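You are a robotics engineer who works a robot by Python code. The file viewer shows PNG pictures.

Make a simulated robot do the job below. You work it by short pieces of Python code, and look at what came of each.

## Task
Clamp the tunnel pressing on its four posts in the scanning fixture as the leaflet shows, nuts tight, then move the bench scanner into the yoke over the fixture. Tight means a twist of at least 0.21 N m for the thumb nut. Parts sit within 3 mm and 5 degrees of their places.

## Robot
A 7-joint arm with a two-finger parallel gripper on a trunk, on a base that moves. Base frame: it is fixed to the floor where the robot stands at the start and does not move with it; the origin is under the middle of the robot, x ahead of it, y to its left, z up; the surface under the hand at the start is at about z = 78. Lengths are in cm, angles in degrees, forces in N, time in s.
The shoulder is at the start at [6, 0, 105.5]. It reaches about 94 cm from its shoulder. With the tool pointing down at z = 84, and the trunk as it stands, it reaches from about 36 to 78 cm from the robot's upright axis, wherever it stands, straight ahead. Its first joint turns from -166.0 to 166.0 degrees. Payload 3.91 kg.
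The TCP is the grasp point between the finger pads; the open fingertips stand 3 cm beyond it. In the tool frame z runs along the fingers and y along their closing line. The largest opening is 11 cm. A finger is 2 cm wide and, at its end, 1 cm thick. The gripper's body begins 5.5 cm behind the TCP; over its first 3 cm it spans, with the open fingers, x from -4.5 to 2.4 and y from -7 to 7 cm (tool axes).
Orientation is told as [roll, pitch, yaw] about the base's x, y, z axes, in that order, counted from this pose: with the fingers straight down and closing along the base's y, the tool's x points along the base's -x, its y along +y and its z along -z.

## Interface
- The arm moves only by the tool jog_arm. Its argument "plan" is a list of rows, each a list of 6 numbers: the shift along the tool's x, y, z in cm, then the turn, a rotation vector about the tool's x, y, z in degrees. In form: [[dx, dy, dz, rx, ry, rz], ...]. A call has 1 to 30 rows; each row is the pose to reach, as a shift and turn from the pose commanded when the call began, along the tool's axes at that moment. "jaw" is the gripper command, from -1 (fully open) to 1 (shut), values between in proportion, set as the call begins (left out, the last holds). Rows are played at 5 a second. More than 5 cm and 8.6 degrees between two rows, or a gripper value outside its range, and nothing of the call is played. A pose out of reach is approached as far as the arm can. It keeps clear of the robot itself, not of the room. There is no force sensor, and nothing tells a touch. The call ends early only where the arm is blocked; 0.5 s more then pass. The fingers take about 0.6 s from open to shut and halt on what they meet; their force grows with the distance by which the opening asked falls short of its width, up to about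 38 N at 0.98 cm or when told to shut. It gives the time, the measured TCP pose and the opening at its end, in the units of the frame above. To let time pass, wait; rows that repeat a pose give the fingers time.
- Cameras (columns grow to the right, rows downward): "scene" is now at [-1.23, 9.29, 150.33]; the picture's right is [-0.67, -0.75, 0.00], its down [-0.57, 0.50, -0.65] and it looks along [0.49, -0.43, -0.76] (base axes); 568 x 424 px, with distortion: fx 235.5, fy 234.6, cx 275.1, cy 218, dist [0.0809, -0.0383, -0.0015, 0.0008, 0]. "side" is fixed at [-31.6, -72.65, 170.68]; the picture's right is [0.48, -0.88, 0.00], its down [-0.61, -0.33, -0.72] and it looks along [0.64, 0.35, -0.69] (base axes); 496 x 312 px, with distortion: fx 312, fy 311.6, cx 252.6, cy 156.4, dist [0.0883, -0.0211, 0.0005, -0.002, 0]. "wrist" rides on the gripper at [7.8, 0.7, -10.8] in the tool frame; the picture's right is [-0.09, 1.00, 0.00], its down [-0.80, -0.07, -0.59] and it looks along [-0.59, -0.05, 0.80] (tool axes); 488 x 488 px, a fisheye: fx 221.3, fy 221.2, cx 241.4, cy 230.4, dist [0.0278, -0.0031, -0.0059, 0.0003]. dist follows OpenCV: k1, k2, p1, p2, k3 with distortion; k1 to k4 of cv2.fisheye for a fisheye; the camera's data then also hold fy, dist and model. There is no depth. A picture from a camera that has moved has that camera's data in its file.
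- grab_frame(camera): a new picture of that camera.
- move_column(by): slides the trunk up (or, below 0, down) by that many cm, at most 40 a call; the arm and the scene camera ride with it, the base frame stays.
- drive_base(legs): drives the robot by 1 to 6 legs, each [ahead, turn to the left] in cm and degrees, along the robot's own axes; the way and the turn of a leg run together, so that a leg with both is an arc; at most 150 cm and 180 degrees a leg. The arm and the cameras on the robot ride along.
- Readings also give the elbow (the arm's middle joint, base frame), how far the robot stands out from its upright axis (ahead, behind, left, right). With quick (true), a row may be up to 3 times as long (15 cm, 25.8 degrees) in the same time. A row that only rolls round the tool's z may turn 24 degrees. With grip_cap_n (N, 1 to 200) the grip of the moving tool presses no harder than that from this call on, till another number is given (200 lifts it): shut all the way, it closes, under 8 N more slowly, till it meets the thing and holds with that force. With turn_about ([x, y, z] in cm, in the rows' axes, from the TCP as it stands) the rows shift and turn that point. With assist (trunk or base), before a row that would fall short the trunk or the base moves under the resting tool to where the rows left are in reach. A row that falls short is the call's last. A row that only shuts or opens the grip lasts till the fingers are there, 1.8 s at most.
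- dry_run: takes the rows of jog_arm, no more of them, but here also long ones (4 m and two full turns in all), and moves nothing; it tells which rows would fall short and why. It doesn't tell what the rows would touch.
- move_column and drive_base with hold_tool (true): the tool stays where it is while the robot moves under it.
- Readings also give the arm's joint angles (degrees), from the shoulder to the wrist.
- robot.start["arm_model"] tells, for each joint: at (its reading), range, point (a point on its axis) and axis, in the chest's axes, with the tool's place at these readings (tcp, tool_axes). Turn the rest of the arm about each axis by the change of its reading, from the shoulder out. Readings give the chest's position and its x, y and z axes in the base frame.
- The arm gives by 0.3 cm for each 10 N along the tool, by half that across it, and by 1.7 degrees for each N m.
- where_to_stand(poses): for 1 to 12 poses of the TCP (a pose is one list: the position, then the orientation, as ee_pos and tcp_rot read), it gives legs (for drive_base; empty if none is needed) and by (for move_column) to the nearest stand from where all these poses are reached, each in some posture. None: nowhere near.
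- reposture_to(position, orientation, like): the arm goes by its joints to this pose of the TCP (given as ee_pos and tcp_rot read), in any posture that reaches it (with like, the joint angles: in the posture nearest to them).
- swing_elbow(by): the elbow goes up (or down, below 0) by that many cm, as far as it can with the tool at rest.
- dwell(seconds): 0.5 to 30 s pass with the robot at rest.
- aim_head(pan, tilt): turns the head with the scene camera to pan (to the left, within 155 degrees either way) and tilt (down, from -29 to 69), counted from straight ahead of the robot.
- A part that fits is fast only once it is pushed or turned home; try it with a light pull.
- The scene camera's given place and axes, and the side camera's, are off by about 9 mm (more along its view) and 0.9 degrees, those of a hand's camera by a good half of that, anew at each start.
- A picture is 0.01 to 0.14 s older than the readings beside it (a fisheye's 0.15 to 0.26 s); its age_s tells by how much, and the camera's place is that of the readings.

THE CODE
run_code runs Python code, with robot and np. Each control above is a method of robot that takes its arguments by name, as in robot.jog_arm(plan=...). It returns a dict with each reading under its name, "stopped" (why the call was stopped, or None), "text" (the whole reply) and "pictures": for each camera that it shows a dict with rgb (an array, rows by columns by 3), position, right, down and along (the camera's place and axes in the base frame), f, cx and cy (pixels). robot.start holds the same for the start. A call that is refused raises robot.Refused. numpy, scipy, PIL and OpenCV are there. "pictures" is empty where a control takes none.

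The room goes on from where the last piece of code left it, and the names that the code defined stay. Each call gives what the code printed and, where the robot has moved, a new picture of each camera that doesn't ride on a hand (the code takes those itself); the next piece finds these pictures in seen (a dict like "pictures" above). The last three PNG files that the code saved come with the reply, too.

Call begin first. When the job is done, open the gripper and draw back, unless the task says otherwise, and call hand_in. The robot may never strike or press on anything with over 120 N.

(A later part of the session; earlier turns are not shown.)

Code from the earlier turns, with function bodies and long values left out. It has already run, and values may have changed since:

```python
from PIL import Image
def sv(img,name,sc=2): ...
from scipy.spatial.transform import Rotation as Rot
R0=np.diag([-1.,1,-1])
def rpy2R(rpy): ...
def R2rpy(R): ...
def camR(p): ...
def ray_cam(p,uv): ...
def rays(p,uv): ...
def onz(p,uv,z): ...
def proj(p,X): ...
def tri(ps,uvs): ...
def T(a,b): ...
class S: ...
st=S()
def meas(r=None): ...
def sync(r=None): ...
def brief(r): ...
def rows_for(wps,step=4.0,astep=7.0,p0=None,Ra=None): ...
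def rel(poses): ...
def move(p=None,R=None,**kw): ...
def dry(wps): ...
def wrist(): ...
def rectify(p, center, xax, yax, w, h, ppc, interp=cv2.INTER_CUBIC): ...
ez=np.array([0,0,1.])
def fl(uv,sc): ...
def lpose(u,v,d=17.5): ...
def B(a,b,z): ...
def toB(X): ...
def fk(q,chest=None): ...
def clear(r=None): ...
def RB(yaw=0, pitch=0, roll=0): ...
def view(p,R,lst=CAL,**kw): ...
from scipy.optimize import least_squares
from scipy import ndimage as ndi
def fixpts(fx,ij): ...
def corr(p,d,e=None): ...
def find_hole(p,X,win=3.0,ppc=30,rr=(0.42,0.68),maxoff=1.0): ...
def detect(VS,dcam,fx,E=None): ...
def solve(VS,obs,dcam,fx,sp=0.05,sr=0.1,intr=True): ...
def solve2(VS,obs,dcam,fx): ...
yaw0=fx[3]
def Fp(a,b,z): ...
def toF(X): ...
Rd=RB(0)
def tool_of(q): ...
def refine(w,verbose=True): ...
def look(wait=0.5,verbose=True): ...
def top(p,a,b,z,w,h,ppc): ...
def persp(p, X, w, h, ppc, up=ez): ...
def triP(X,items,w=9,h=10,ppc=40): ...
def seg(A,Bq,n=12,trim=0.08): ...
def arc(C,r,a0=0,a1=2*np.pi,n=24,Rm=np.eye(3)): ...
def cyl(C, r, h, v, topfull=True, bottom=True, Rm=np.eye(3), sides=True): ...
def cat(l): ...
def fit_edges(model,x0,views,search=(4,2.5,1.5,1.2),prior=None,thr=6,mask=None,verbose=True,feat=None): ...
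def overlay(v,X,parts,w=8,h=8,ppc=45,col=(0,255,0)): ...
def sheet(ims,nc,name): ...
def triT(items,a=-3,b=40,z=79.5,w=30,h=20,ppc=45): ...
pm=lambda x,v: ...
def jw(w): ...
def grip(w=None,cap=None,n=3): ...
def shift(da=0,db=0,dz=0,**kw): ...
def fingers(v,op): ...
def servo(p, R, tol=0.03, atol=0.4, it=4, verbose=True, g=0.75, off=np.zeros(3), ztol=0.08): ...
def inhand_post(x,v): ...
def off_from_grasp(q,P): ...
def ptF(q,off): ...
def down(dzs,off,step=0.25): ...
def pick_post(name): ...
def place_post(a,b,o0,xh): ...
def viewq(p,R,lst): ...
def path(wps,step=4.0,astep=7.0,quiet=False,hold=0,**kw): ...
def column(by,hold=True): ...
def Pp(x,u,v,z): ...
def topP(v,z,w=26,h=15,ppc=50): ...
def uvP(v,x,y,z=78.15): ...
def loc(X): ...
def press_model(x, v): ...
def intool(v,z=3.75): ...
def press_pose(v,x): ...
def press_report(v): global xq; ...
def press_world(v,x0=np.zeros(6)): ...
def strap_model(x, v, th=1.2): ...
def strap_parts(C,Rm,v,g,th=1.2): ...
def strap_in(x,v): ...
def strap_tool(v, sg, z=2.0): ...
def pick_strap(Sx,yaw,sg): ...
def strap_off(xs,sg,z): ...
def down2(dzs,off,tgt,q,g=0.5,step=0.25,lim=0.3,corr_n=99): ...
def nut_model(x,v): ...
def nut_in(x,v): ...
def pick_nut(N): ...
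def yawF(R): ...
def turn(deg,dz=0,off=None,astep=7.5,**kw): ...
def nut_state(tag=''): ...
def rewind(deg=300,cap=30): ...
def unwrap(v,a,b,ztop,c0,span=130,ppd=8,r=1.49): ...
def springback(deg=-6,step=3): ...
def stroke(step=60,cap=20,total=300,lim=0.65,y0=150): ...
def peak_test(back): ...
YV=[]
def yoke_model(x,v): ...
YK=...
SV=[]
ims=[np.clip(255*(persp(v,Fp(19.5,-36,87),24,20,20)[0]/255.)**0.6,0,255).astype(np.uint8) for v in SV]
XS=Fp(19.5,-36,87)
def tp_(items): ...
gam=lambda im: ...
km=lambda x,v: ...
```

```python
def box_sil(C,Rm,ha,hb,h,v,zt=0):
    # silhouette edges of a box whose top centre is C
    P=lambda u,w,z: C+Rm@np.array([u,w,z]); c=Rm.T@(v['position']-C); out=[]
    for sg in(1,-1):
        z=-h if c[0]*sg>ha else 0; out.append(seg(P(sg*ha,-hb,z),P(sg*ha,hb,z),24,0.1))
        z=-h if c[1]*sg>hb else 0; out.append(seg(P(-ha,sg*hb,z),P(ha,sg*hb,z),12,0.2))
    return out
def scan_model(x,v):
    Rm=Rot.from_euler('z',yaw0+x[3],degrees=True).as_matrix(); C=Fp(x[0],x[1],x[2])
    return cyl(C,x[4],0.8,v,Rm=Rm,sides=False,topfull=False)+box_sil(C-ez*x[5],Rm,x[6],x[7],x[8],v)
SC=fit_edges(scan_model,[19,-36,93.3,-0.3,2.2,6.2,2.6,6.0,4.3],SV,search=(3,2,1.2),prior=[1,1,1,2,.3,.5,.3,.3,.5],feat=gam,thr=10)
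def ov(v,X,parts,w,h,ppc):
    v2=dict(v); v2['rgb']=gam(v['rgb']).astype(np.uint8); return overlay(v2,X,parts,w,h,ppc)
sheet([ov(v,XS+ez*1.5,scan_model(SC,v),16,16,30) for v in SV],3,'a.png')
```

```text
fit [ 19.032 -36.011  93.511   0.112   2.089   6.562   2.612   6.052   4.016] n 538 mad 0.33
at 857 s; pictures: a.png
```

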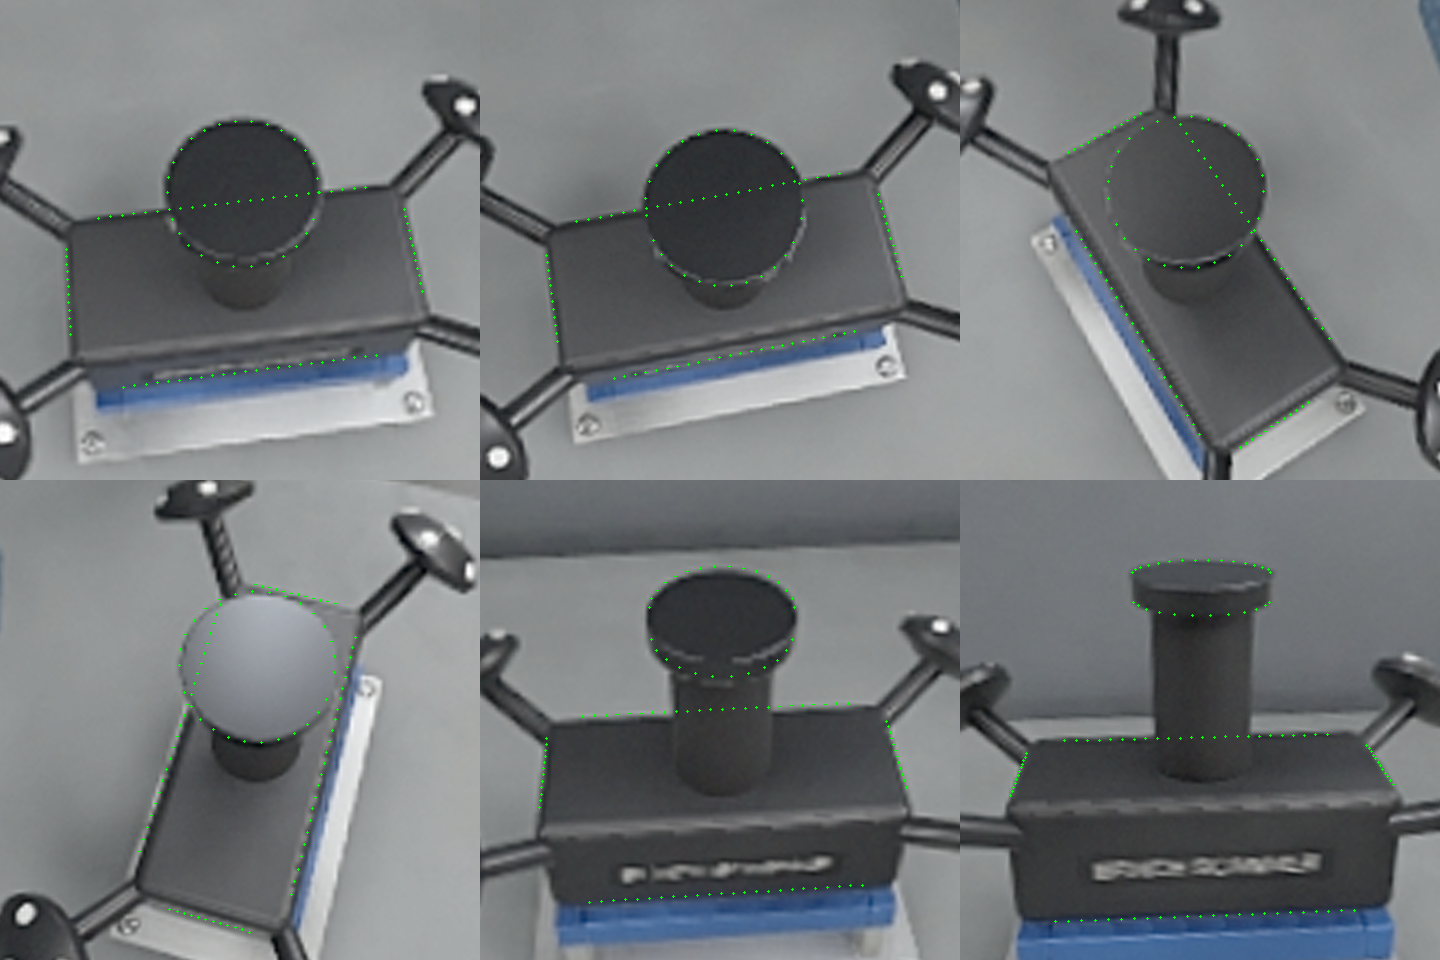

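```python
path([(Fp(9,-36,103),RB(0,-30)),(Fp(12,-36,104),Rd),(Fp(19.03,-36.08,99),Rd)],jaw=jw(7.0))
q=servo(Fp(19.03,-36.01,98.5),Rd,off=np.array([0,0.07,0]),it=1,tol=0.06,ztol=0.3)
SC2=fit_edges(scan_model,SC,[q],search=(2,1.2),prior=[1,1,0.02,2,.01,.01,.01,.01,.01],feat=gam,thr=10)
if np.linalg.norm(SC2[:2]-SC[:2])<0.3:
    shift(dz=93.2-toF(q['tp'])[2],step=1.2)
    q=servo(Fp(19.03,-36.01,93.2),Rd,off=np.array([0,0.07,0]),it=2,tol=0.08,ztol=0.2,g=0.6)
    g0=q
    grip(None,cap=200,n=5); g1=look()
    shift(dz=0.8,step=0.2); g2=look()
    sheet([ov(v,v['tp']+v['tR'][:,2]*5,scan_model(SC,v)[:1],26,22,27) for v in (g0,g1,g2)],2,'a.png')
```

```text
t 859.7 pos [46.83, -69.11, 99.19] rot [0.2, 0.2, -19.9] open 6.99 q [36.9, 59.8, 38.6, 63.3, -35.5, 68.0, 0.2] stop None
 servo n 4 miss [ 0.086 -0.137 -0.644] [-0.032 -0.055 -0.027]
 servo n 4 miss [-0.066  0.054 -0.073] [-0.154 -0.153  0.011]
fit [ 19.05  -35.952  93.399   0.024   2.082   6.563   2.579   6.052   4.016] n 91 mad 0.15
t 862.8 pos [46.77, -69.02, 93.23] rot [0.2, 0.1, -19.9] open 6.99 q [36.7, 64.4, 37.6, 64.5, -38.2, 62.7, 1.6] stop None
 servo n 1 miss [0.055 0.054 0.009] [-0.072 -0.04  -0.043]
t 864.6 pos [46.76, -69.06, 93.24] rot [0.1, 0.1, -19.9] open 4.36 q [36.8, 64.4, 37.6, 64.5, -38.2, 62.7, 1.6] stop None
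holes 1 rms -1.00 tool [ 18.982 -36.148  93.194] err vs cmd [-0.112  0.035  0.05 ] [0.056 0.019 0.038]
t 866.4 pos [46.7, -69.19, 93.82] rot [0.1, 0.1, -19.9] open 4.36 q [36.8, 64.0, 37.7, 64.3, -37.9, 63.3, 1.4] stop None
holes 1 rms -1.00 tool [ 19.168 -36.194  94.046] err vs cmd [ 0.074 -0.012  0.102] [-0.004  0.156 -0.005]
at 867 s; pictures: scene, side, a.png
```

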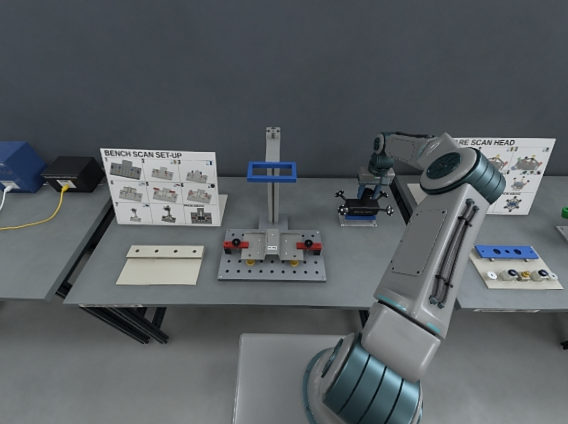

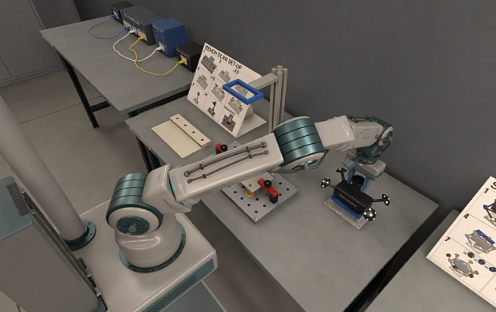

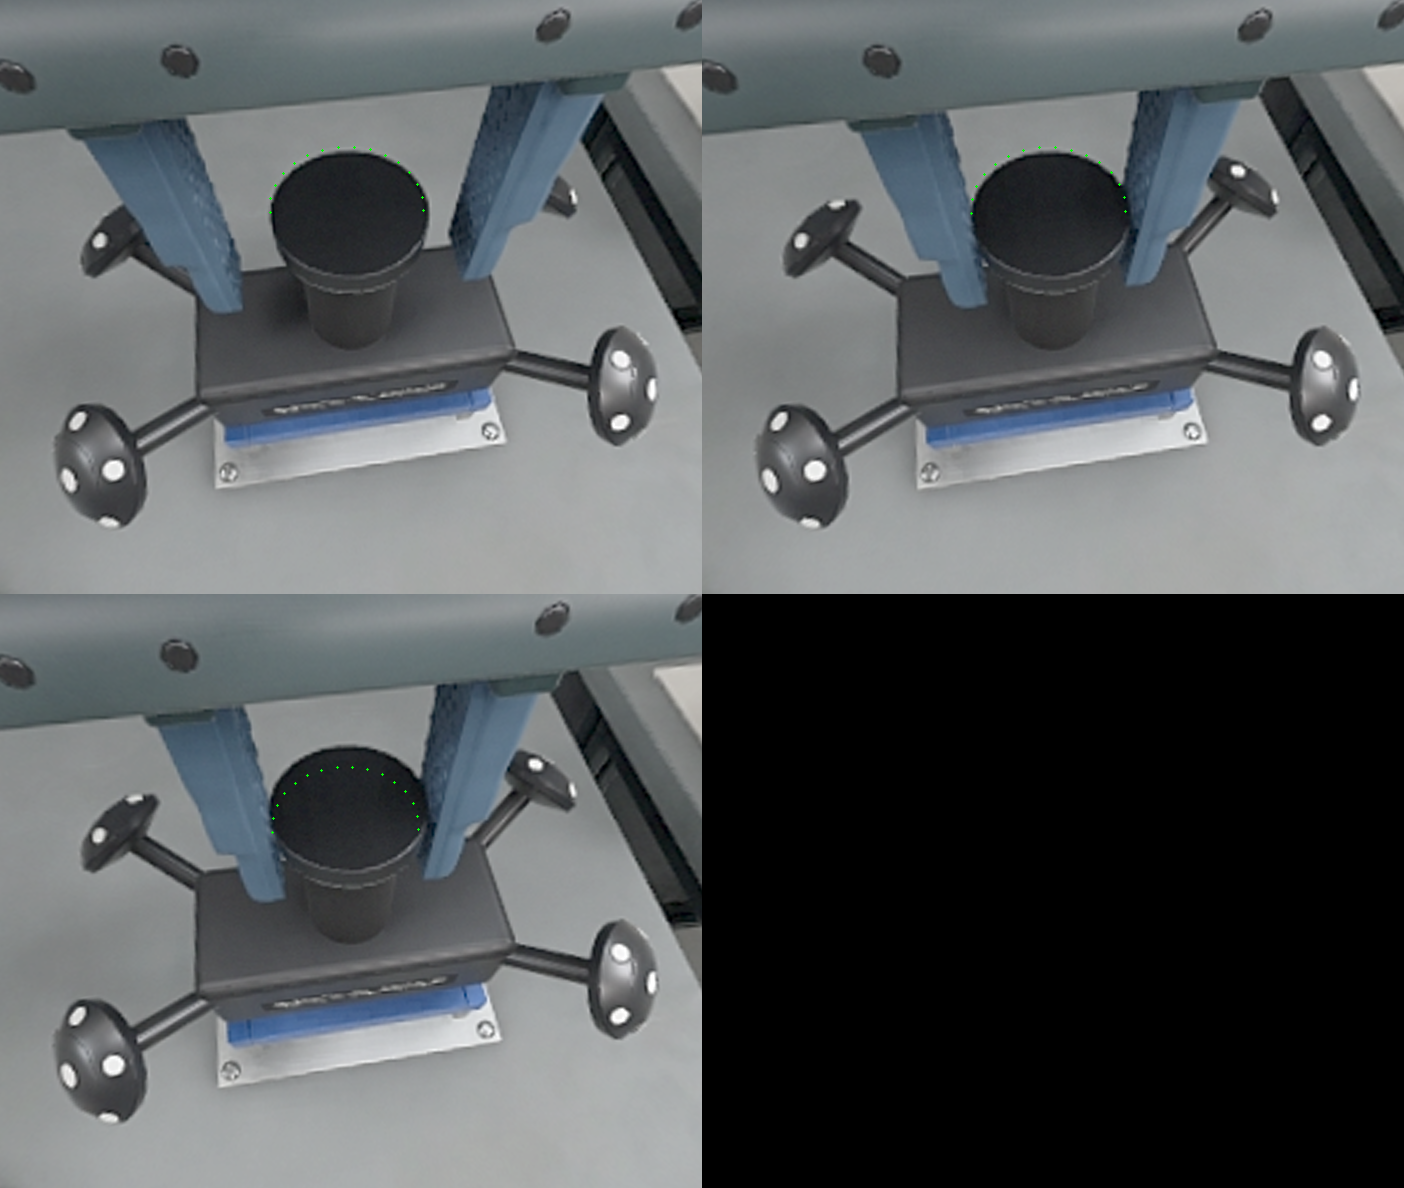

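```python
def blobs(v):
    g=v['rgb'].astype(float).min(2); op=ndi.grey_opening(g,size=(15,15)); t=g-op
    lab,n=ndi.label((t>70)&(g>120)&(op<75)); out=[]
    for k in range(1,n+1):
        m=lab==k; A=m.sum()
        if 5<=A<=130:
            m2=ndi.binary_dilation(m); w=np.clip(t-35,0,None)*m2; yy,xx=np.nonzero(m2)
            out.append([(xx*w[yy,xx]).sum()/w.sum(),(yy*w[yy,xx]).sum()/w.sum(),A])
    return np.array(out)
VV=SV+[g0,g1]; BL=[blobs(v) for v in VV]
DOT=[]
for uv in BL[-1]:
    zs_=np.arange(85,93,0.02); P=np.array([onz(g1,uv[:2],z)[0] for z in zs_])
    if not(np.abs(toF(P[len(P)//2])[:2]-SC[:2])<[9,13]).all(): continue
    D=np.array([np.linalg.norm(proj(v,P)[:,None]-b[None,:,:2],axis=2).min(1) for v,b in zip(VV[:6],BL[:6])])
    sc=np.exp(-D**2/2).sum(0); k=sc.argmax()
    if sc[k]<1.8: continue
    ps=[g1];us=[uv[:2]]
    for v,b in zip(VV[:7],BL[:7]):
        d=np.linalg.norm(proj(v,P[k])-b[:,:2],axis=1)
        if d.min()<1.6: ps.append(v);us.append(b[d.argmin(),:2])
    X,e=tri(ps,us); DOT.append(X); print(toF(X)-[*SC[:2],0],len(ps),np.round(e,1),uv[2])
DOT=np.array(DOT)
```

```text
[-5.048  9.447 88.267] 7 [1.  0.6 0.3 0.4 0.4 0.3 1.2] 30.0
[-5.094  7.794 88.983] 7 [1.1 0.6 0.3 0.4 0.5 0.4 1.1] 51.0
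[-5.937 -7.896 88.383] 7 [0.2 0.8 0.2 0.4 0.6 0.4 0.3] 31.0
[-3.455  9.021 88.955] 7 [0.9 0.6 0.3 0.5 0.7 0.4 0.9] 27.0
[-5.056 -9.427 88.412] 7 [0.5 0.6 0.1 0.5 0.7 0.8 0.8] 17.0
[-4.19  -8.537 88.718] 5 [0.9 0.9 0.7 0.4 0.8] 89.0
[ 3.383  9.005 88.984] 7 [0.7 0.7 0.3 0.3 0.8 0.1 0.8] 19.0
[ 3.169 -9.868 88.408] 7 [0.5 0.9 0.4 0.6 0.7 0.1 0.7] 11.0
[ 5.011  7.794 88.986] 5 [0.9 0.6 0.3 0.3 0.9] 13.0
[ 4.061 -8.255 89.234] 6 [0.6 0.9 0.5 0.5 0.8 0.3] 18.0
at 867 s; pictures: none, as the robot has not moved
```

```python
ZB=82.8   # underside of the body on the stand
DS=np.array([[-5.05,9.44,88.33],[-5.05,7.794,88.985],[-5.90,-7.89,88.383],[-3.42,9.01,88.97],[-5.05,-9.44,88.35],[3.42,9.01,88.97],[3.2,-9.86,88.41],[5.05,7.794,88.985],[4.09,-8.25,89.234]])-[0,0,ZB]
def scan_pose(v,x0=None,verbose=True):
    # pose of the body's underside centre in the tool frame
    x=np.array([0,0.07,10.4,0,0,0.]) if x0 is None else np.array(x0); xi=x.copy(); b=blobs(v)
    def W(x,Pn): return v['tp']+(x[:3]+Pn@(R0@Rot.from_rotvec(np.radians(x[3:])).as_matrix()).T)@v['tR'].T
    for gate in(6,2.5):
        d=np.linalg.norm(proj(v,W(x,DS))[:,None]-b[None,:,:2],axis=2); k=d.argmin(1); ok=d.min(1)<gate
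        f=lambda x: np.r_[((proj(v,W(x,DS[ok]))-b[k[ok],:2])/0.3).ravel(),(x-xi)/[0.5,0.5,0.5,2,2,3]]
        x=least_squares(f,x,loss='soft_l1').x
    C=toF(W(x,np.zeros((1,3)))[0]); Rw=v['tR']@R0@Rot.from_rotvec(np.radians(x[3:])).as_matrix()
    ang=np.degrees(Rot.from_matrix(Rot.from_euler('z',-yaw0,degrees=True).as_matrix()@Rw).as_rotvec())
    if verbose: print('dots',ok.sum(),'rms %.2f'%(0.3*np.sqrt(np.mean(f(x)[:-6]**2))),'in tool',x,'world',C,ang,'err',toB(v['tp']-st.p),'n',v['n'],'open',st.last['opening'])
    return x,C,ang
for v in(g0,g1,g2): xs,_,_=scan_pose(v)
shift(dz=2.2,step=0.3); g3=look(verbose=False); scan_pose(g3)
shift(dz=4,step=0.6); g4=look(verbose=False); scan_pose(g4)
st.last=robot.aim_head(pan=-20,tilt=42)
sc=robot.grab_frame(camera='scene')['pictures']['scene']; sd=robot.grab_frame(camera='side')['pictures']['side']
sheet([gam(persp(v,Fp(19,-36,89),28,28,24)[0]).astype(np.uint8) for v in(sc,sd)],2,'a.png')
```

```text
dots 7 rms 0.18 in tool [-0.035  0.058 10.449 -0.036 -0.179 -0.016] world [ 19.003 -36.063  82.742] [ 0.036 -0.139  0.027] err [-0.119  0.048 -0.753] n 1 open 4.36
dots 9 rms 0.19 in tool [-0.026  0.076 10.453 -0.082 -0.144 -0.025] world [ 19.005 -36.061  82.741] [-0.026 -0.125  0.014] err [-0.112  0.035 -0.75 ] n 1 open 4.36
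dots 9 rms 0.18 in tool [-0.026  0.076 10.452 -0.082 -0.136 -0.02 ] world [ 19.165 -36.12   83.594] [-0.086  0.02  -0.026] err [ 0.074 -0.012  0.102] n 1 open 4.36
t 868.9 pos [46.73, -69.04, 96.13] rot [0.0, 0.1, -20.0] open 4.36 q [37.0, 61.9, 38.1, 64.3, -36.8, 65.2, 0.9] stop None
dots 9 rms 0.17 in tool [ 0.003  0.073 10.455 -0.142  0.053 -0.032] world [ 19.012 -35.939  85.659] [-0.102  0.296 -0.049] err [-0.035  0.163 -0.03 ] n 2 open 4.36
t 871.9 pos [46.84, -68.99, 100.13] rot [0.0, 0.1, -20.0] open 4.36 q [37.7, 59.5, 40.7, 63.2, -36.8, 69.4, 0.8] stop None
dots 9 rms 0.18 in tool [ 0.006  0.074 10.456 -0.118  0.09  -0.02 ] world [ 18.994 -35.88   89.765] [ 0.051  0.237 -0.078] err [-0.067  0.198  0.076] n 4 open 4.36
at 874 s; pictures: scene, side, a.png
```

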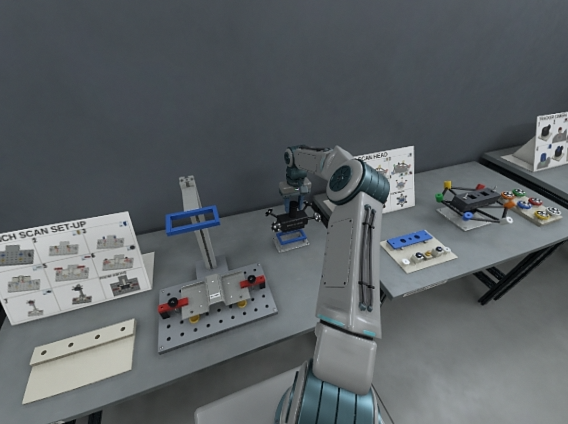

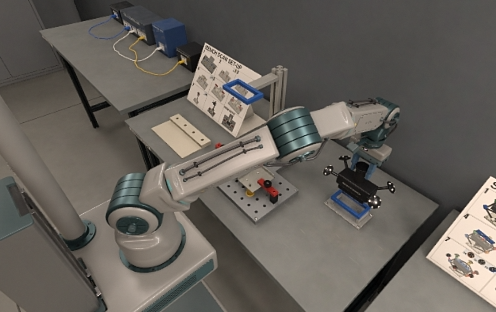

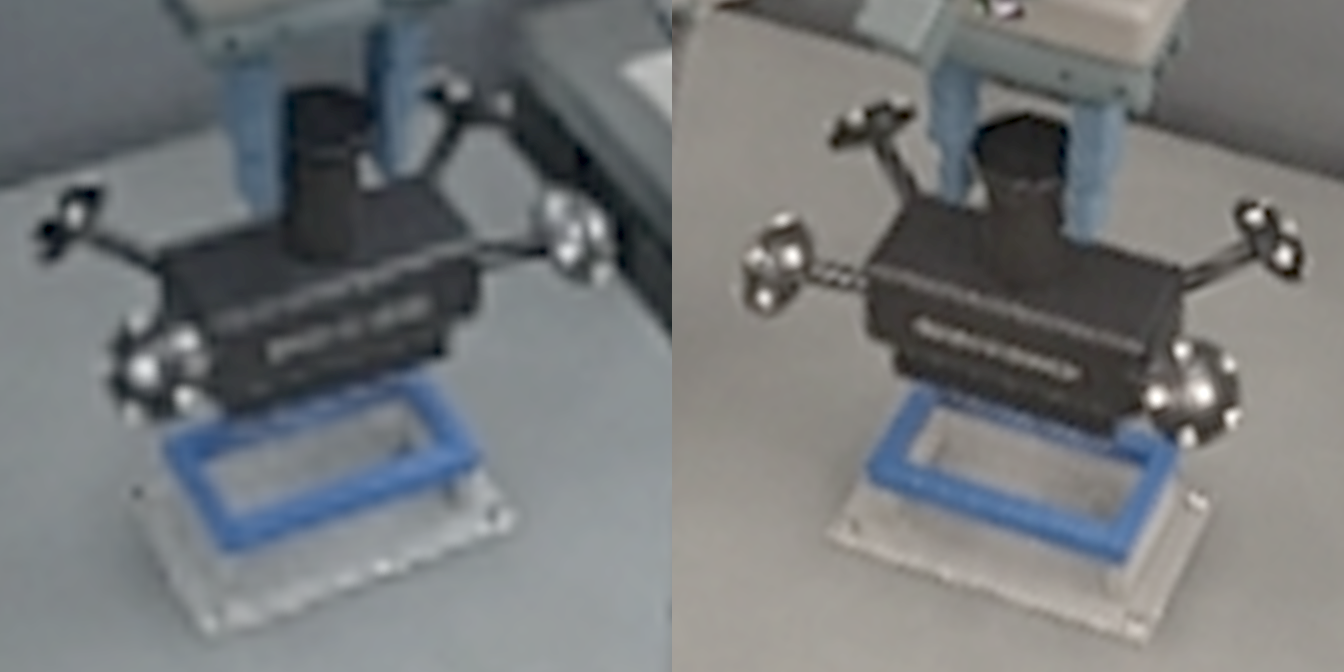

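```python
os_=np.array([0.005,0.074,10.455])
dry([(Fp(10,-36,115),Rd),(Fp(2,-30,136),Rd),(Fp(0,0,136),Rd)])
path([(Fp(17,-36,104),Rd),(Fp(10,-35,115),Rd),(Fp(2,-30,136),Rd)],step=2.0); print(clear())
q=look(verbose=False); xs,C,ang=scan_pose(q)
if abs(xs[2]-10.455)<0.15:
    path([(Fp(0,-2,136),Rd),(Fp(0,-0.1,135.5),Rd)],step=1.8)
    q=look(verbose=False); xs,C,ang=scan_pose(q)
    st.last=robot.aim_head(pan=8,tilt=36)
    sc=robot.grab_frame(camera='scene')['pictures']['scene']
    sheet([gam(persp(sc,Fp(0,0,125),28,26,26)[0]).astype(np.uint8),ov(q,Fp(0,0,122),yoke_model(YK,q),28,26,26)],2,'a.png')
```

```text
every row is in reach
t 878.5 pos [32.71, -57.43, 136.13] rot [0.0, 0.1, -20.0] open 4.36 q [54.2, 20.0, 52.8, 69.6, -15.9, 97.7, -5.3] stop None
[44.3 42.7 28.9]
dots 8 rms 0.17 in tool [-0.006  0.072 10.455 -0.159  0.002 -0.07 ] world [  1.876 -29.868 125.721] [ 0.107  0.096 -0.052] err [-0.113  0.011  0.176] n 18 open 4.36
t 883.1 pos [41.1, -28.56, 135.6] rot [-0.1, 0.1, -20.0] open 4.36 q [24.8, 18.5, 61.0, 74.9, -16.1, 95.8, 33.3] stop None
dots 9 rms 0.16 in tool [-0.012  0.075 10.459 -0.19  -0.013 -0.051] world [ -0.083   0.2   125.393] [-0.081  0.136 -0.048] err [-0.068  0.205  0.351] n 14 open 4.36
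at 885 s; pictures: scene, side, a.png
```

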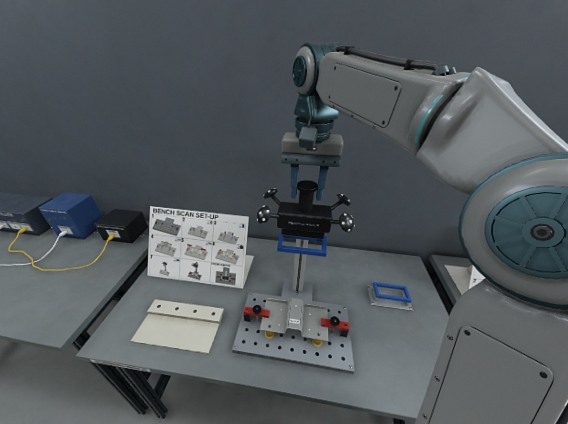

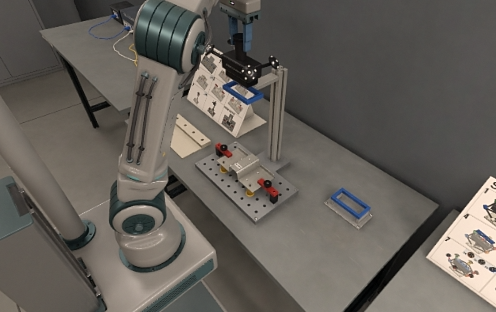

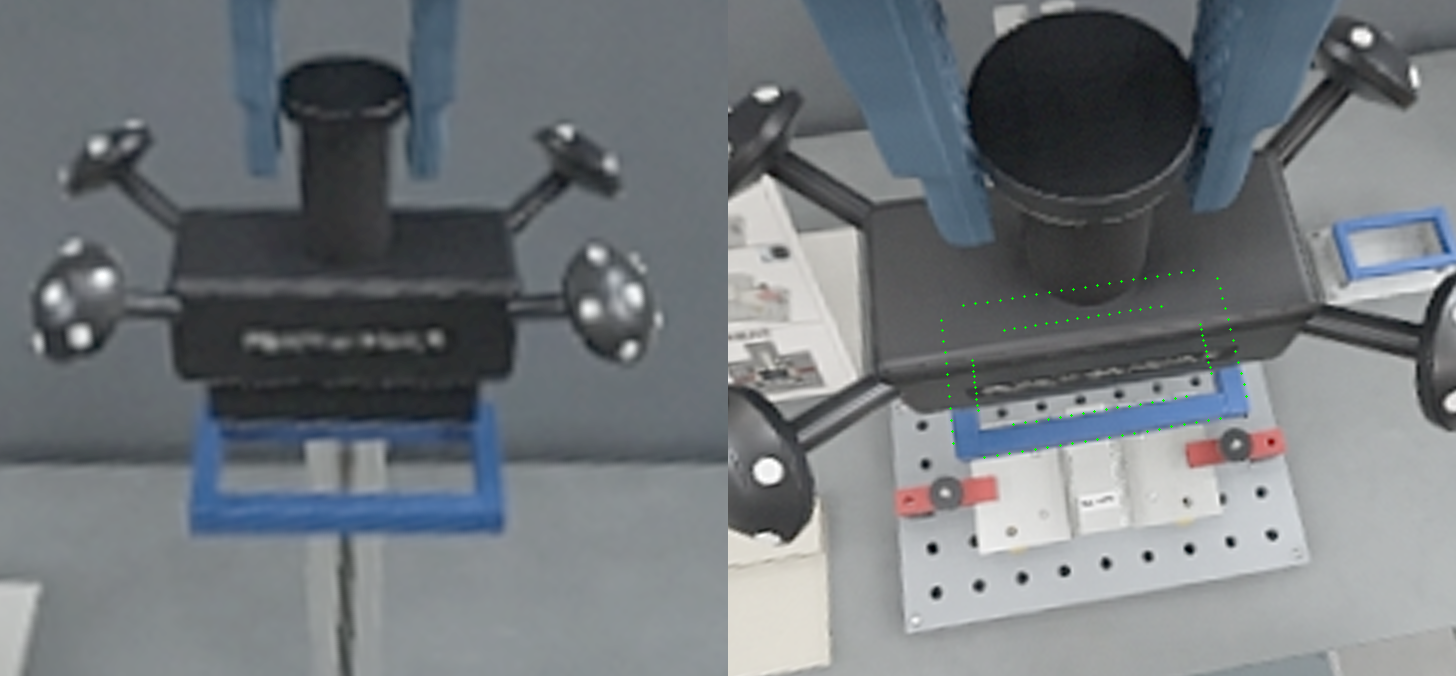

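```python
os_=xs[:3].copy()
shift(0.09,-0.17,-2.5,step=0.8)
q=servo(Fp(0.015,0.03,122.8),Rd,off=os_,it=4,tol=0.05,ztol=0.25,g=0.6); scan_pose(q)
qs=[]; base=(q['tp']-st.p)[2]
for dz in [-0.3,-0.3,-0.3,-0.3,-0.3,-0.4,-0.4,-0.4,-0.25,-0.2,-0.15,-0.12]:
    e=np.array([0.015,0.03])-ptF(q,os_)[:2]
    if len(qs)>2: e*=0
    r=shift(0.4*e[0],0.4*e[1],dz,step=0.2,quiet=True); q=look(verbose=False); qs.append(q); x_,C,ang=scan_pose(q)
    if r['stopped'] or (q['tp']-st.p)[2]-base>0.25 or C[2]<119.5 or abs(x_[2]-os_[2])>0.1 or np.abs(x_[3:]).max()>1.2: print('stop'); break
sc=robot.grab_frame(camera='scene')['pictures']['scene']
sheet([gam(persp(sc,Fp(0,0,123),28,26,26)[0]).astype(np.uint8),ov(q,Fp(0,0,122),yoke_model(YK,q),28,26,26)],2,'a.png')
```

```text
t 886.6 pos [40.94, -28.91, 133.23] rot [-0.1, 0.1, -20.0] open 4.36 q [26.5, 17.7, 60.7, 79.8, -15.3, 91.4, 32.7] stop None
 servo n 13 miss [ 0.108  0.07  -0.155] [-0.092 -0.093  0.026]
 servo n 13 miss [0.009 0.118 0.023] [-0.191 -0.156  0.014]
 servo n 13 miss [-0.086  0.06  -0.023] [-0.154 -0.183  0.045]
 servo n 11 miss [ 0.049 -0.066  0.004] [-0.159 -0.086 -0.027]
 servo n 13 miss [-0.013  0.043 -0.024] [-0.203 -0.114 -0.01 ]
dots 9 rms 0.15 in tool [-0.013  0.075 10.458 -0.193 -0.031 -0.056] world [  0.029  -0.013 122.824] [ 0.01   0.083 -0.045] err [-0.102  0.035  0.373] n 13 open 4.36
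dots 9 rms 0.16 in tool [-0.013  0.075 10.458 -0.201 -0.024 -0.05 ] world [  0.084   0.059 122.523] [-0.157  0.164 -0.05 ] err [-0.028  0.118  0.372] n 13 open 4.36
dots 9 rms 0.16 in tool [-0.013  0.076 10.459 -0.19  -0.025 -0.051] world [  0.014   0.064 122.195] [-0.103  0.121 -0.065] err [-0.079  0.127  0.344] n 12 open 4.36
dots 9 rms 0.16 in tool [-0.013  0.075 10.459 -0.195 -0.025 -0.052] world [  0.038   0.073 121.937] [-0.048  0.094 -0.037] err [-0.06   0.139  0.386] n 12 open 4.36
dots 9 rms 0.16 in tool [-0.014  0.076 10.459 -0.2   -0.033 -0.05 ] world [ -0.009   0.066 121.614] [-0.166  0.139 -0.049] err [-0.099  0.152  0.363] n 12 open 4.36
dots 9 rms 0.16 in tool [-0.016  0.075 10.459 -0.212 -0.048 -0.052] world [ -0.063   0.121 121.278] [-0.161  0.044 -0.058] err [-0.17   0.205  0.327] n 12 open 4.36
dots 8 rms 0.15 in tool [-0.011  0.073 10.455 -0.192 -0.038 -0.061] world [  0.033  -0.016 120.883] [-0.065  0.126 -0.064] err [-0.056  0.055  0.329] n 13 open 4.36
dots 8 rms 0.15 in tool [-0.017  0.075 10.455 -0.154 -0.082 -0.06 ] world [ -0.116   0.001 120.515] [-0.04  -0.126 -0.062] err [-0.249  0.074  0.36 ] n 12 open 4.36
dots 8 rms 0.15 in tool [-0.018  0.075 10.454 -0.154 -0.082 -0.057] world [  0.006   0.071 120.088] [-0.044  0.123 -0.102] err [-0.082  0.144  0.332] n 12 open 4.36
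dots 8 rms 0.15 in tool [-0.017  0.075 10.454 -0.146 -0.072 -0.053] world [ -0.009  -0.006 119.821] [ 0.001  0.056 -0.063] err [-0.11   0.06   0.316] n 12 open 4.36
dots 8 rms 0.17 in tool [-0.019  0.074 10.452 -0.14  -0.074 -0.04 ] world [  0.016   0.025 119.781] [-0.008  0.044 -0.069] err [-0.089  0.095  0.473] n 12 open 4.36
dots 8 rms 0.17 in tool [-0.023  0.073 10.451 -0.153 -0.088 -0.037] world [  0.029   0.035 119.802] [-0.052  0.058 -0.104] err [-0.074  0.111  0.644] n 11 open 4.36
stop
at 904 s; pictures: scene, side, a.png
```

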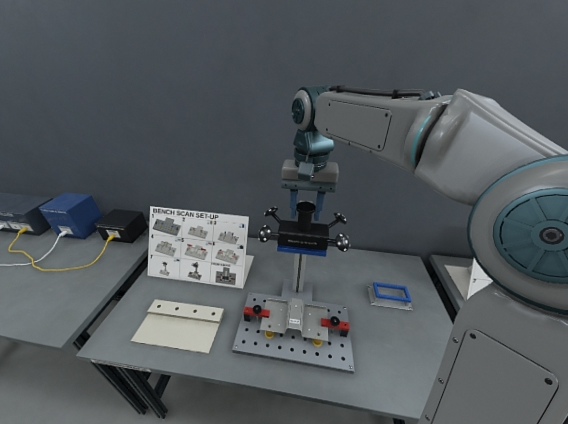

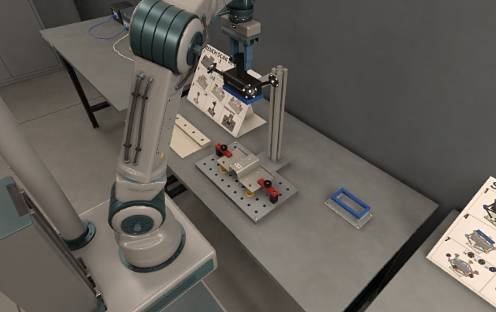

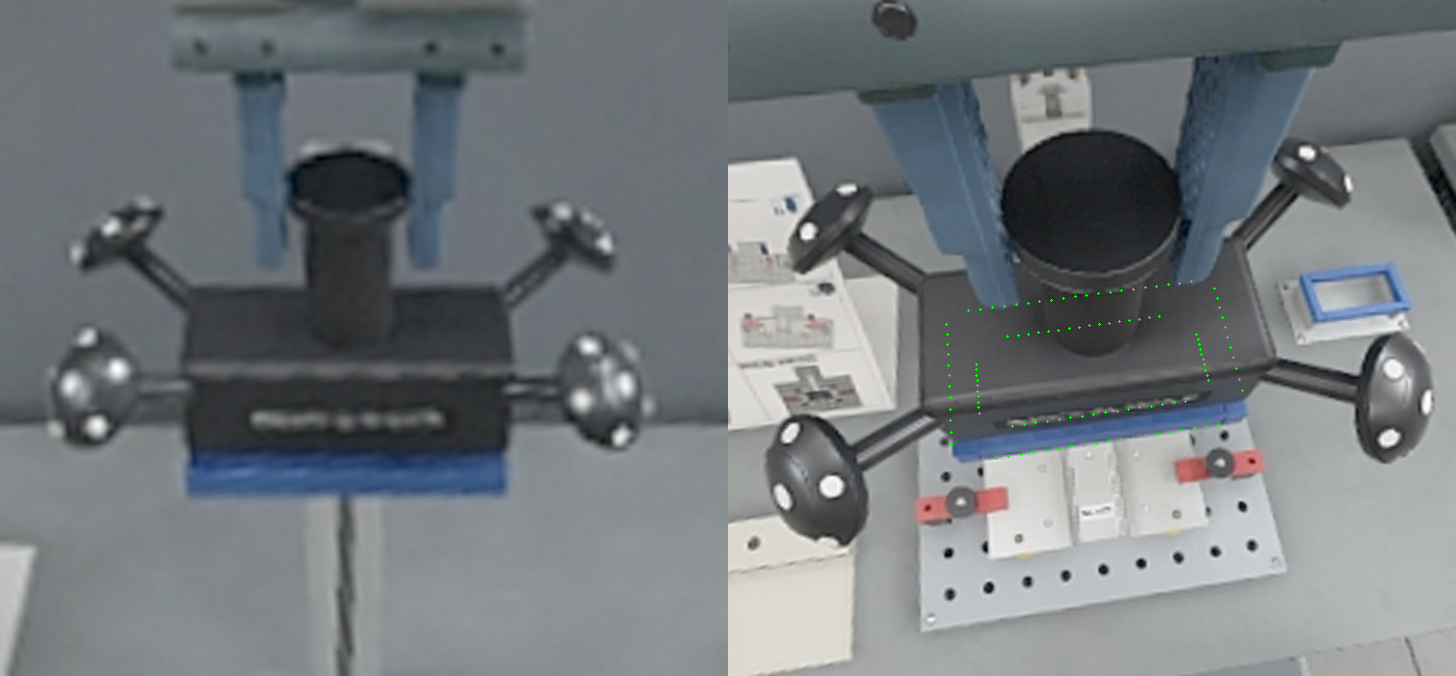

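```python
shift(dz=0.2,quiet=True); grip(9.0,n=5)
q=look(verbose=False); scan_pose(q)
shift(dz=7,step=1.2); grip(None if False else 11.0,n=2)
FV=[]
viewq(Fp(0,0,138),Rd,FV)
viewq(Fp(-9,0,138),RB(0,-15),FV)
viewq(Fp(-12,0,133),RB(0,-45),FV)
SF=fit_edges(scan_model,[0,0,SC[2]+37.03,0,*SC[4:]],FV,search=(3,2,1.2),prior=[1,1,1,2,.01,.01,.01,.01,.01],feat=gam,thr=10)
SCb=fit_edges(scan_model,SC,[SV[0],SV[1],SV[4],SV[5]],search=(2,1.2),prior=[1,1,1,2,.01,.01,.01,.01,.01],feat=gam,thr=10)
Image.fromarray(gam(persp(FV[-1],Fp(0,0,124),26,22,45)[0]).astype(np.uint8)).save('b.png')
path([(Fp(-14,-4,140),RB(0,-20)),(Fp(-6,-32,135),Rd),(Fp(6,-36,112),Rd)])
EV=[]
viewq(Fp(21,-36,96),Rd,EV); viewq(Fp(12,-34,94),Rd,EV); viewq(Fp(17,-36,94),RB(45),EV)
ST=fit_edges(yoke_model,[19,-36,82.6,0,*YK[4:]],EV,search=(3,2,1.2),prior=[1,1,1,2,.01,.01,.01,.01,.01],feat=lambda im: im[...,2]-im[...,0])
print('knob over frame: stand',SCb[2]-ST[2],'yoke',SF[2]-YK[2])
```

```text
t 905.9 pos [41.01, -28.79, 129.88] rot [0.1, 0.0, -19.9] open 9.02 q [27.0, 17.4, 59.9, 85.1, -15.0, 86.0, 32.8] stop None
dots 6 rms 0.25 in tool [-0.053  0.054 10.404 -0.607 -0.356 -0.035] world [  0.086   0.046 119.808] [-0.461 -0.199 -0.131] err [-0.046  0.134  0.402] n 13 open 9.02
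t 908.8 pos [41.12, -28.71, 136.97] rot [0.1, 0.0, -19.9] open 9.02 q [23.4, 18.9, 60.3, 71.8, -16.5, 98.2, 33.2] stop None
t 909.5 pos [41.07, -28.69, 136.96] rot [0.0, 0.0, -19.9] open 11.03 q [23.5, 18.9, 60.3, 71.9, -16.5, 98.2, 33.2] stop None
holes 11 rms 0.05 tool [ -0.131   0.13  138.297] err vs cmd [-0.131  0.13   0.297] [ 0.147  0.047 -0.084]
[22.3, 19.2, 60.1, 69.5, -16.8, 100.2, 33.4] [39.3 37.7 18.6]
holes 14 rms 0.06 tool [ -9.152   0.293 138.431] err vs cmd [-0.152  0.293  0.431] [-0.021  0.038  0.018]
[38.5, -15.9, 50.5, 94.3, 9.1, 81.2, 12.3] [50.1 40.2 19.7]
holes 2 rms -1.00 tool [-12.289   0.157 133.05 ] err vs cmd [-0.289  0.157  0.05 ] [-0.008  0.01   0.089]
[11.8, -32.9, 31.9, 124.2, 1.5, 41.6, 21.7] [55.8 36.9 16.6]
fit [  0.063   0.012 130.268   0.205   2.095   6.825   2.784   6.182   4.015] n 243 mad 0.24
fit [ 19.025 -36.006  93.508   0.032   2.103   6.533   2.639   6.055   4.016] n 355 mad 0.36
t 918.9 pos [34.49, -64.39, 111.95] rot [0.0, -0.1, -19.8] open 11.03 q [19.3, 27.3, -4.7, 90.7, 2.5, 62.1, -24.8] stop None
holes 1 rms -1.00 tool [ 20.87  -35.827  96.203] err vs cmd [-0.13   0.173  0.203] [-0.002 -0.333  0.137]
[16.3, 59.5, -3.4, 58.2, 3.4, 62.2, -19.6] [22.4 23.9 33.3]
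holes 6 rms 0.03 tool [ 11.868 -33.832  94.185] err vs cmd [-0.132  0.168  0.185] [ 0.012 -0.222  0.133]
[16.6, 47.5, -3.2, 87.0, 3.4, 45.4, -21.1] [24.4 24.1 28.6]
holes 14 rms 0.05 tool [ 17.018 -35.863  94.18 ] err vs cmd [0.018 0.137 0.18 ] [0.181 0.311 0.141]
[23.2, 55.3, 7.6, 71.0, -7.5, 54.4, -59.5] [25.9 26.4 32.3]
fit [ 19.068 -36.029  82.514  -0.022   3.203   6.065   2.326   5.15    1.381] n 357 mad 0.08
knob over frame: stand 10.993736257627958 yoke 10.723737190312946
at 925 s; pictures: scene, side, b.png
```

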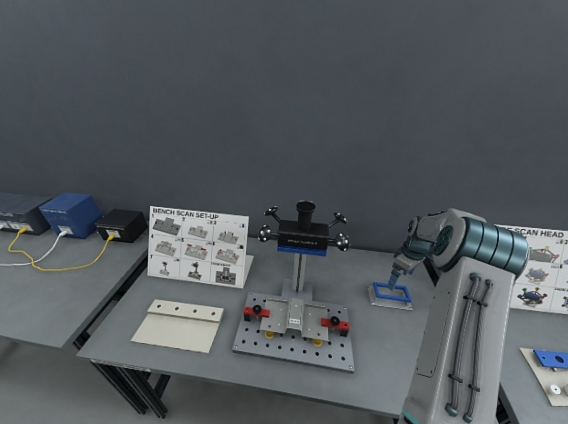

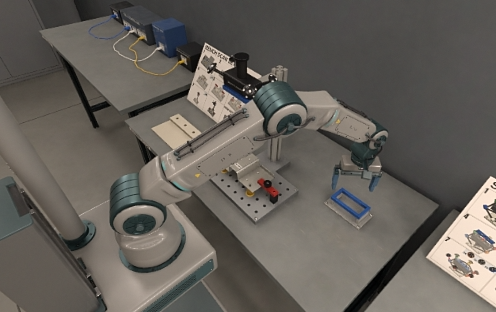

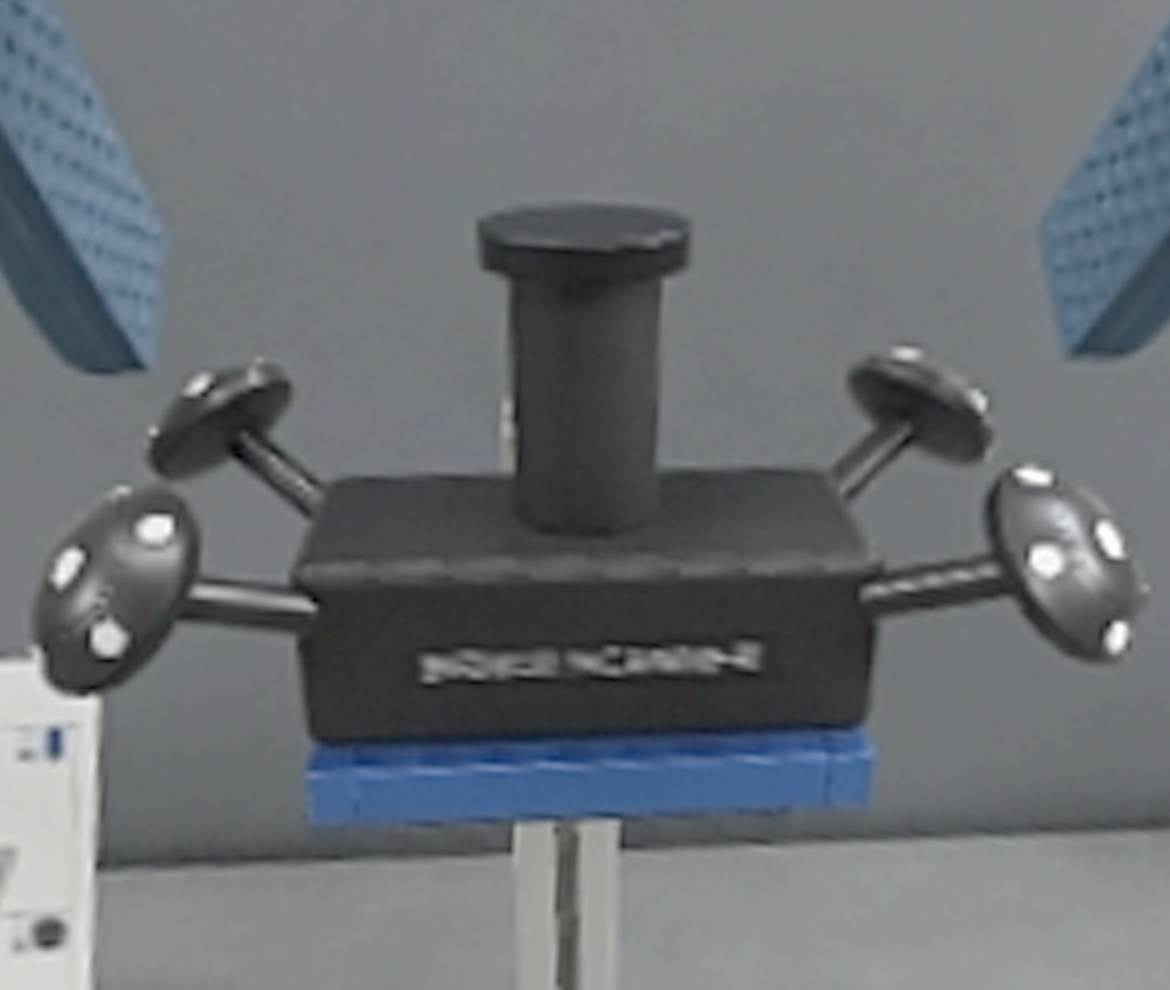

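```python
path([(Fp(10,-36,100),RB(45)),(Fp(-6,-32,100),RB(55))]); print(clear())
qf=look()
xw=press_world(qf)
Image.fromarray(persp(qf,Fp(0,-2,83),40,28,32)[0]).save('a.png')
path([(Fp(-9,-42,112),Rd)],jaw=-1); print(clear())
st.last=robot.dwell(seconds=3)
sc=robot.grab_frame(camera='scene')['pictures']['scene']; sd=robot.grab_frame(camera='side')['pictures']['side']
sheet([persp(v,Fp(0,0,102),50,60,14)[0] for v in(sc,sd)],2,'b.png')
```

```text
t 926.8 pos [24.63, -56.55, 100.06] rot [-0.3, -0.2, 34.9] open 11.03 q [33.9, 22.4, 11.4, 123.4, -7.6, 34.6, -71.9] stop None
[34.  25.6 25.6]
holes 6 rms 0.11 tool [ -6.06  -31.688 100.072] err vs cmd [-0.06   0.312  0.072] [ 0.028 -0.162 -0.235]
fit [ 0.03  -0.163  0.08   0.342  0.843 -0.396] n 55 mad 0.19
t 929.2 pos [18.27, -64.95, 112.1] rot [0.0, 0.0, -20.2] open 11.03 q [36.8, 13.5, -1.3, 111.4, 0.4, 55.0, -37.8] stop None
[41.7 37.9 36.1]
at 932 s; pictures: scene, side, a.png, b.png
```

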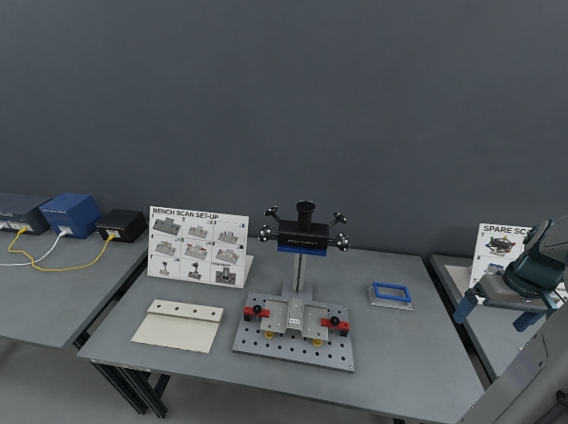

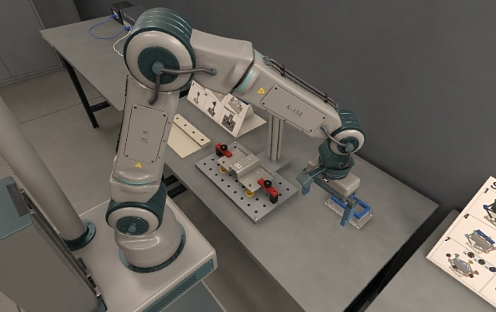

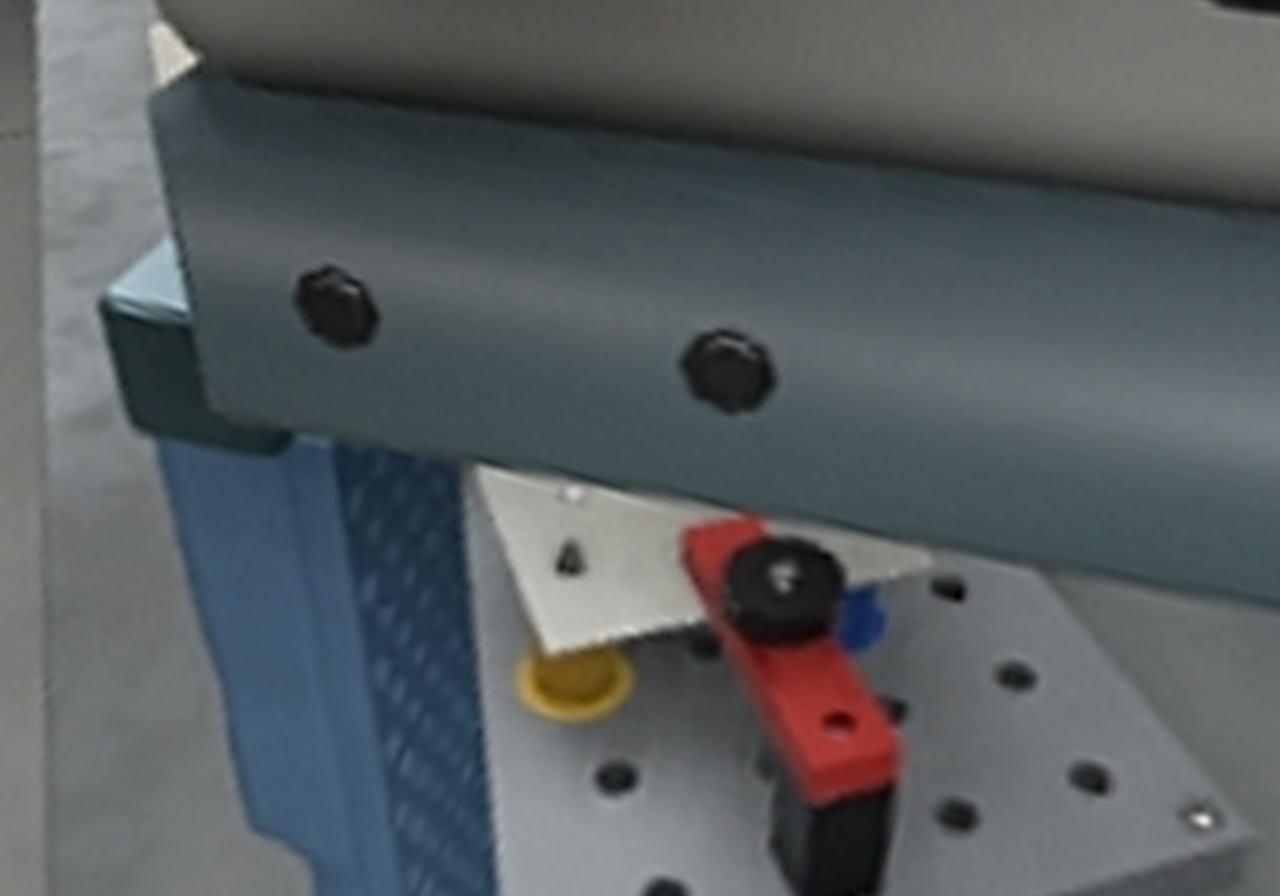

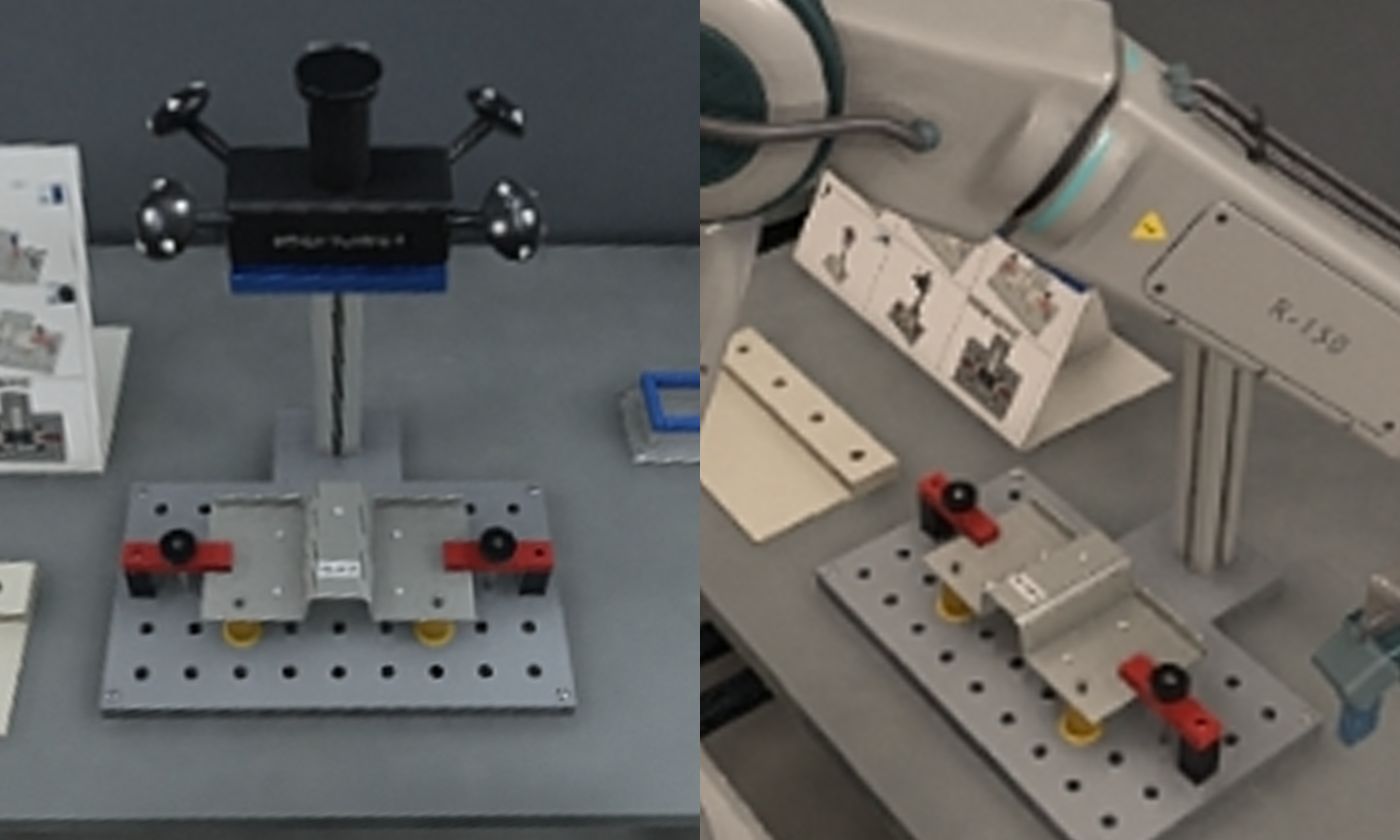

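Request:
hand_in()

```text
Handed in.
```

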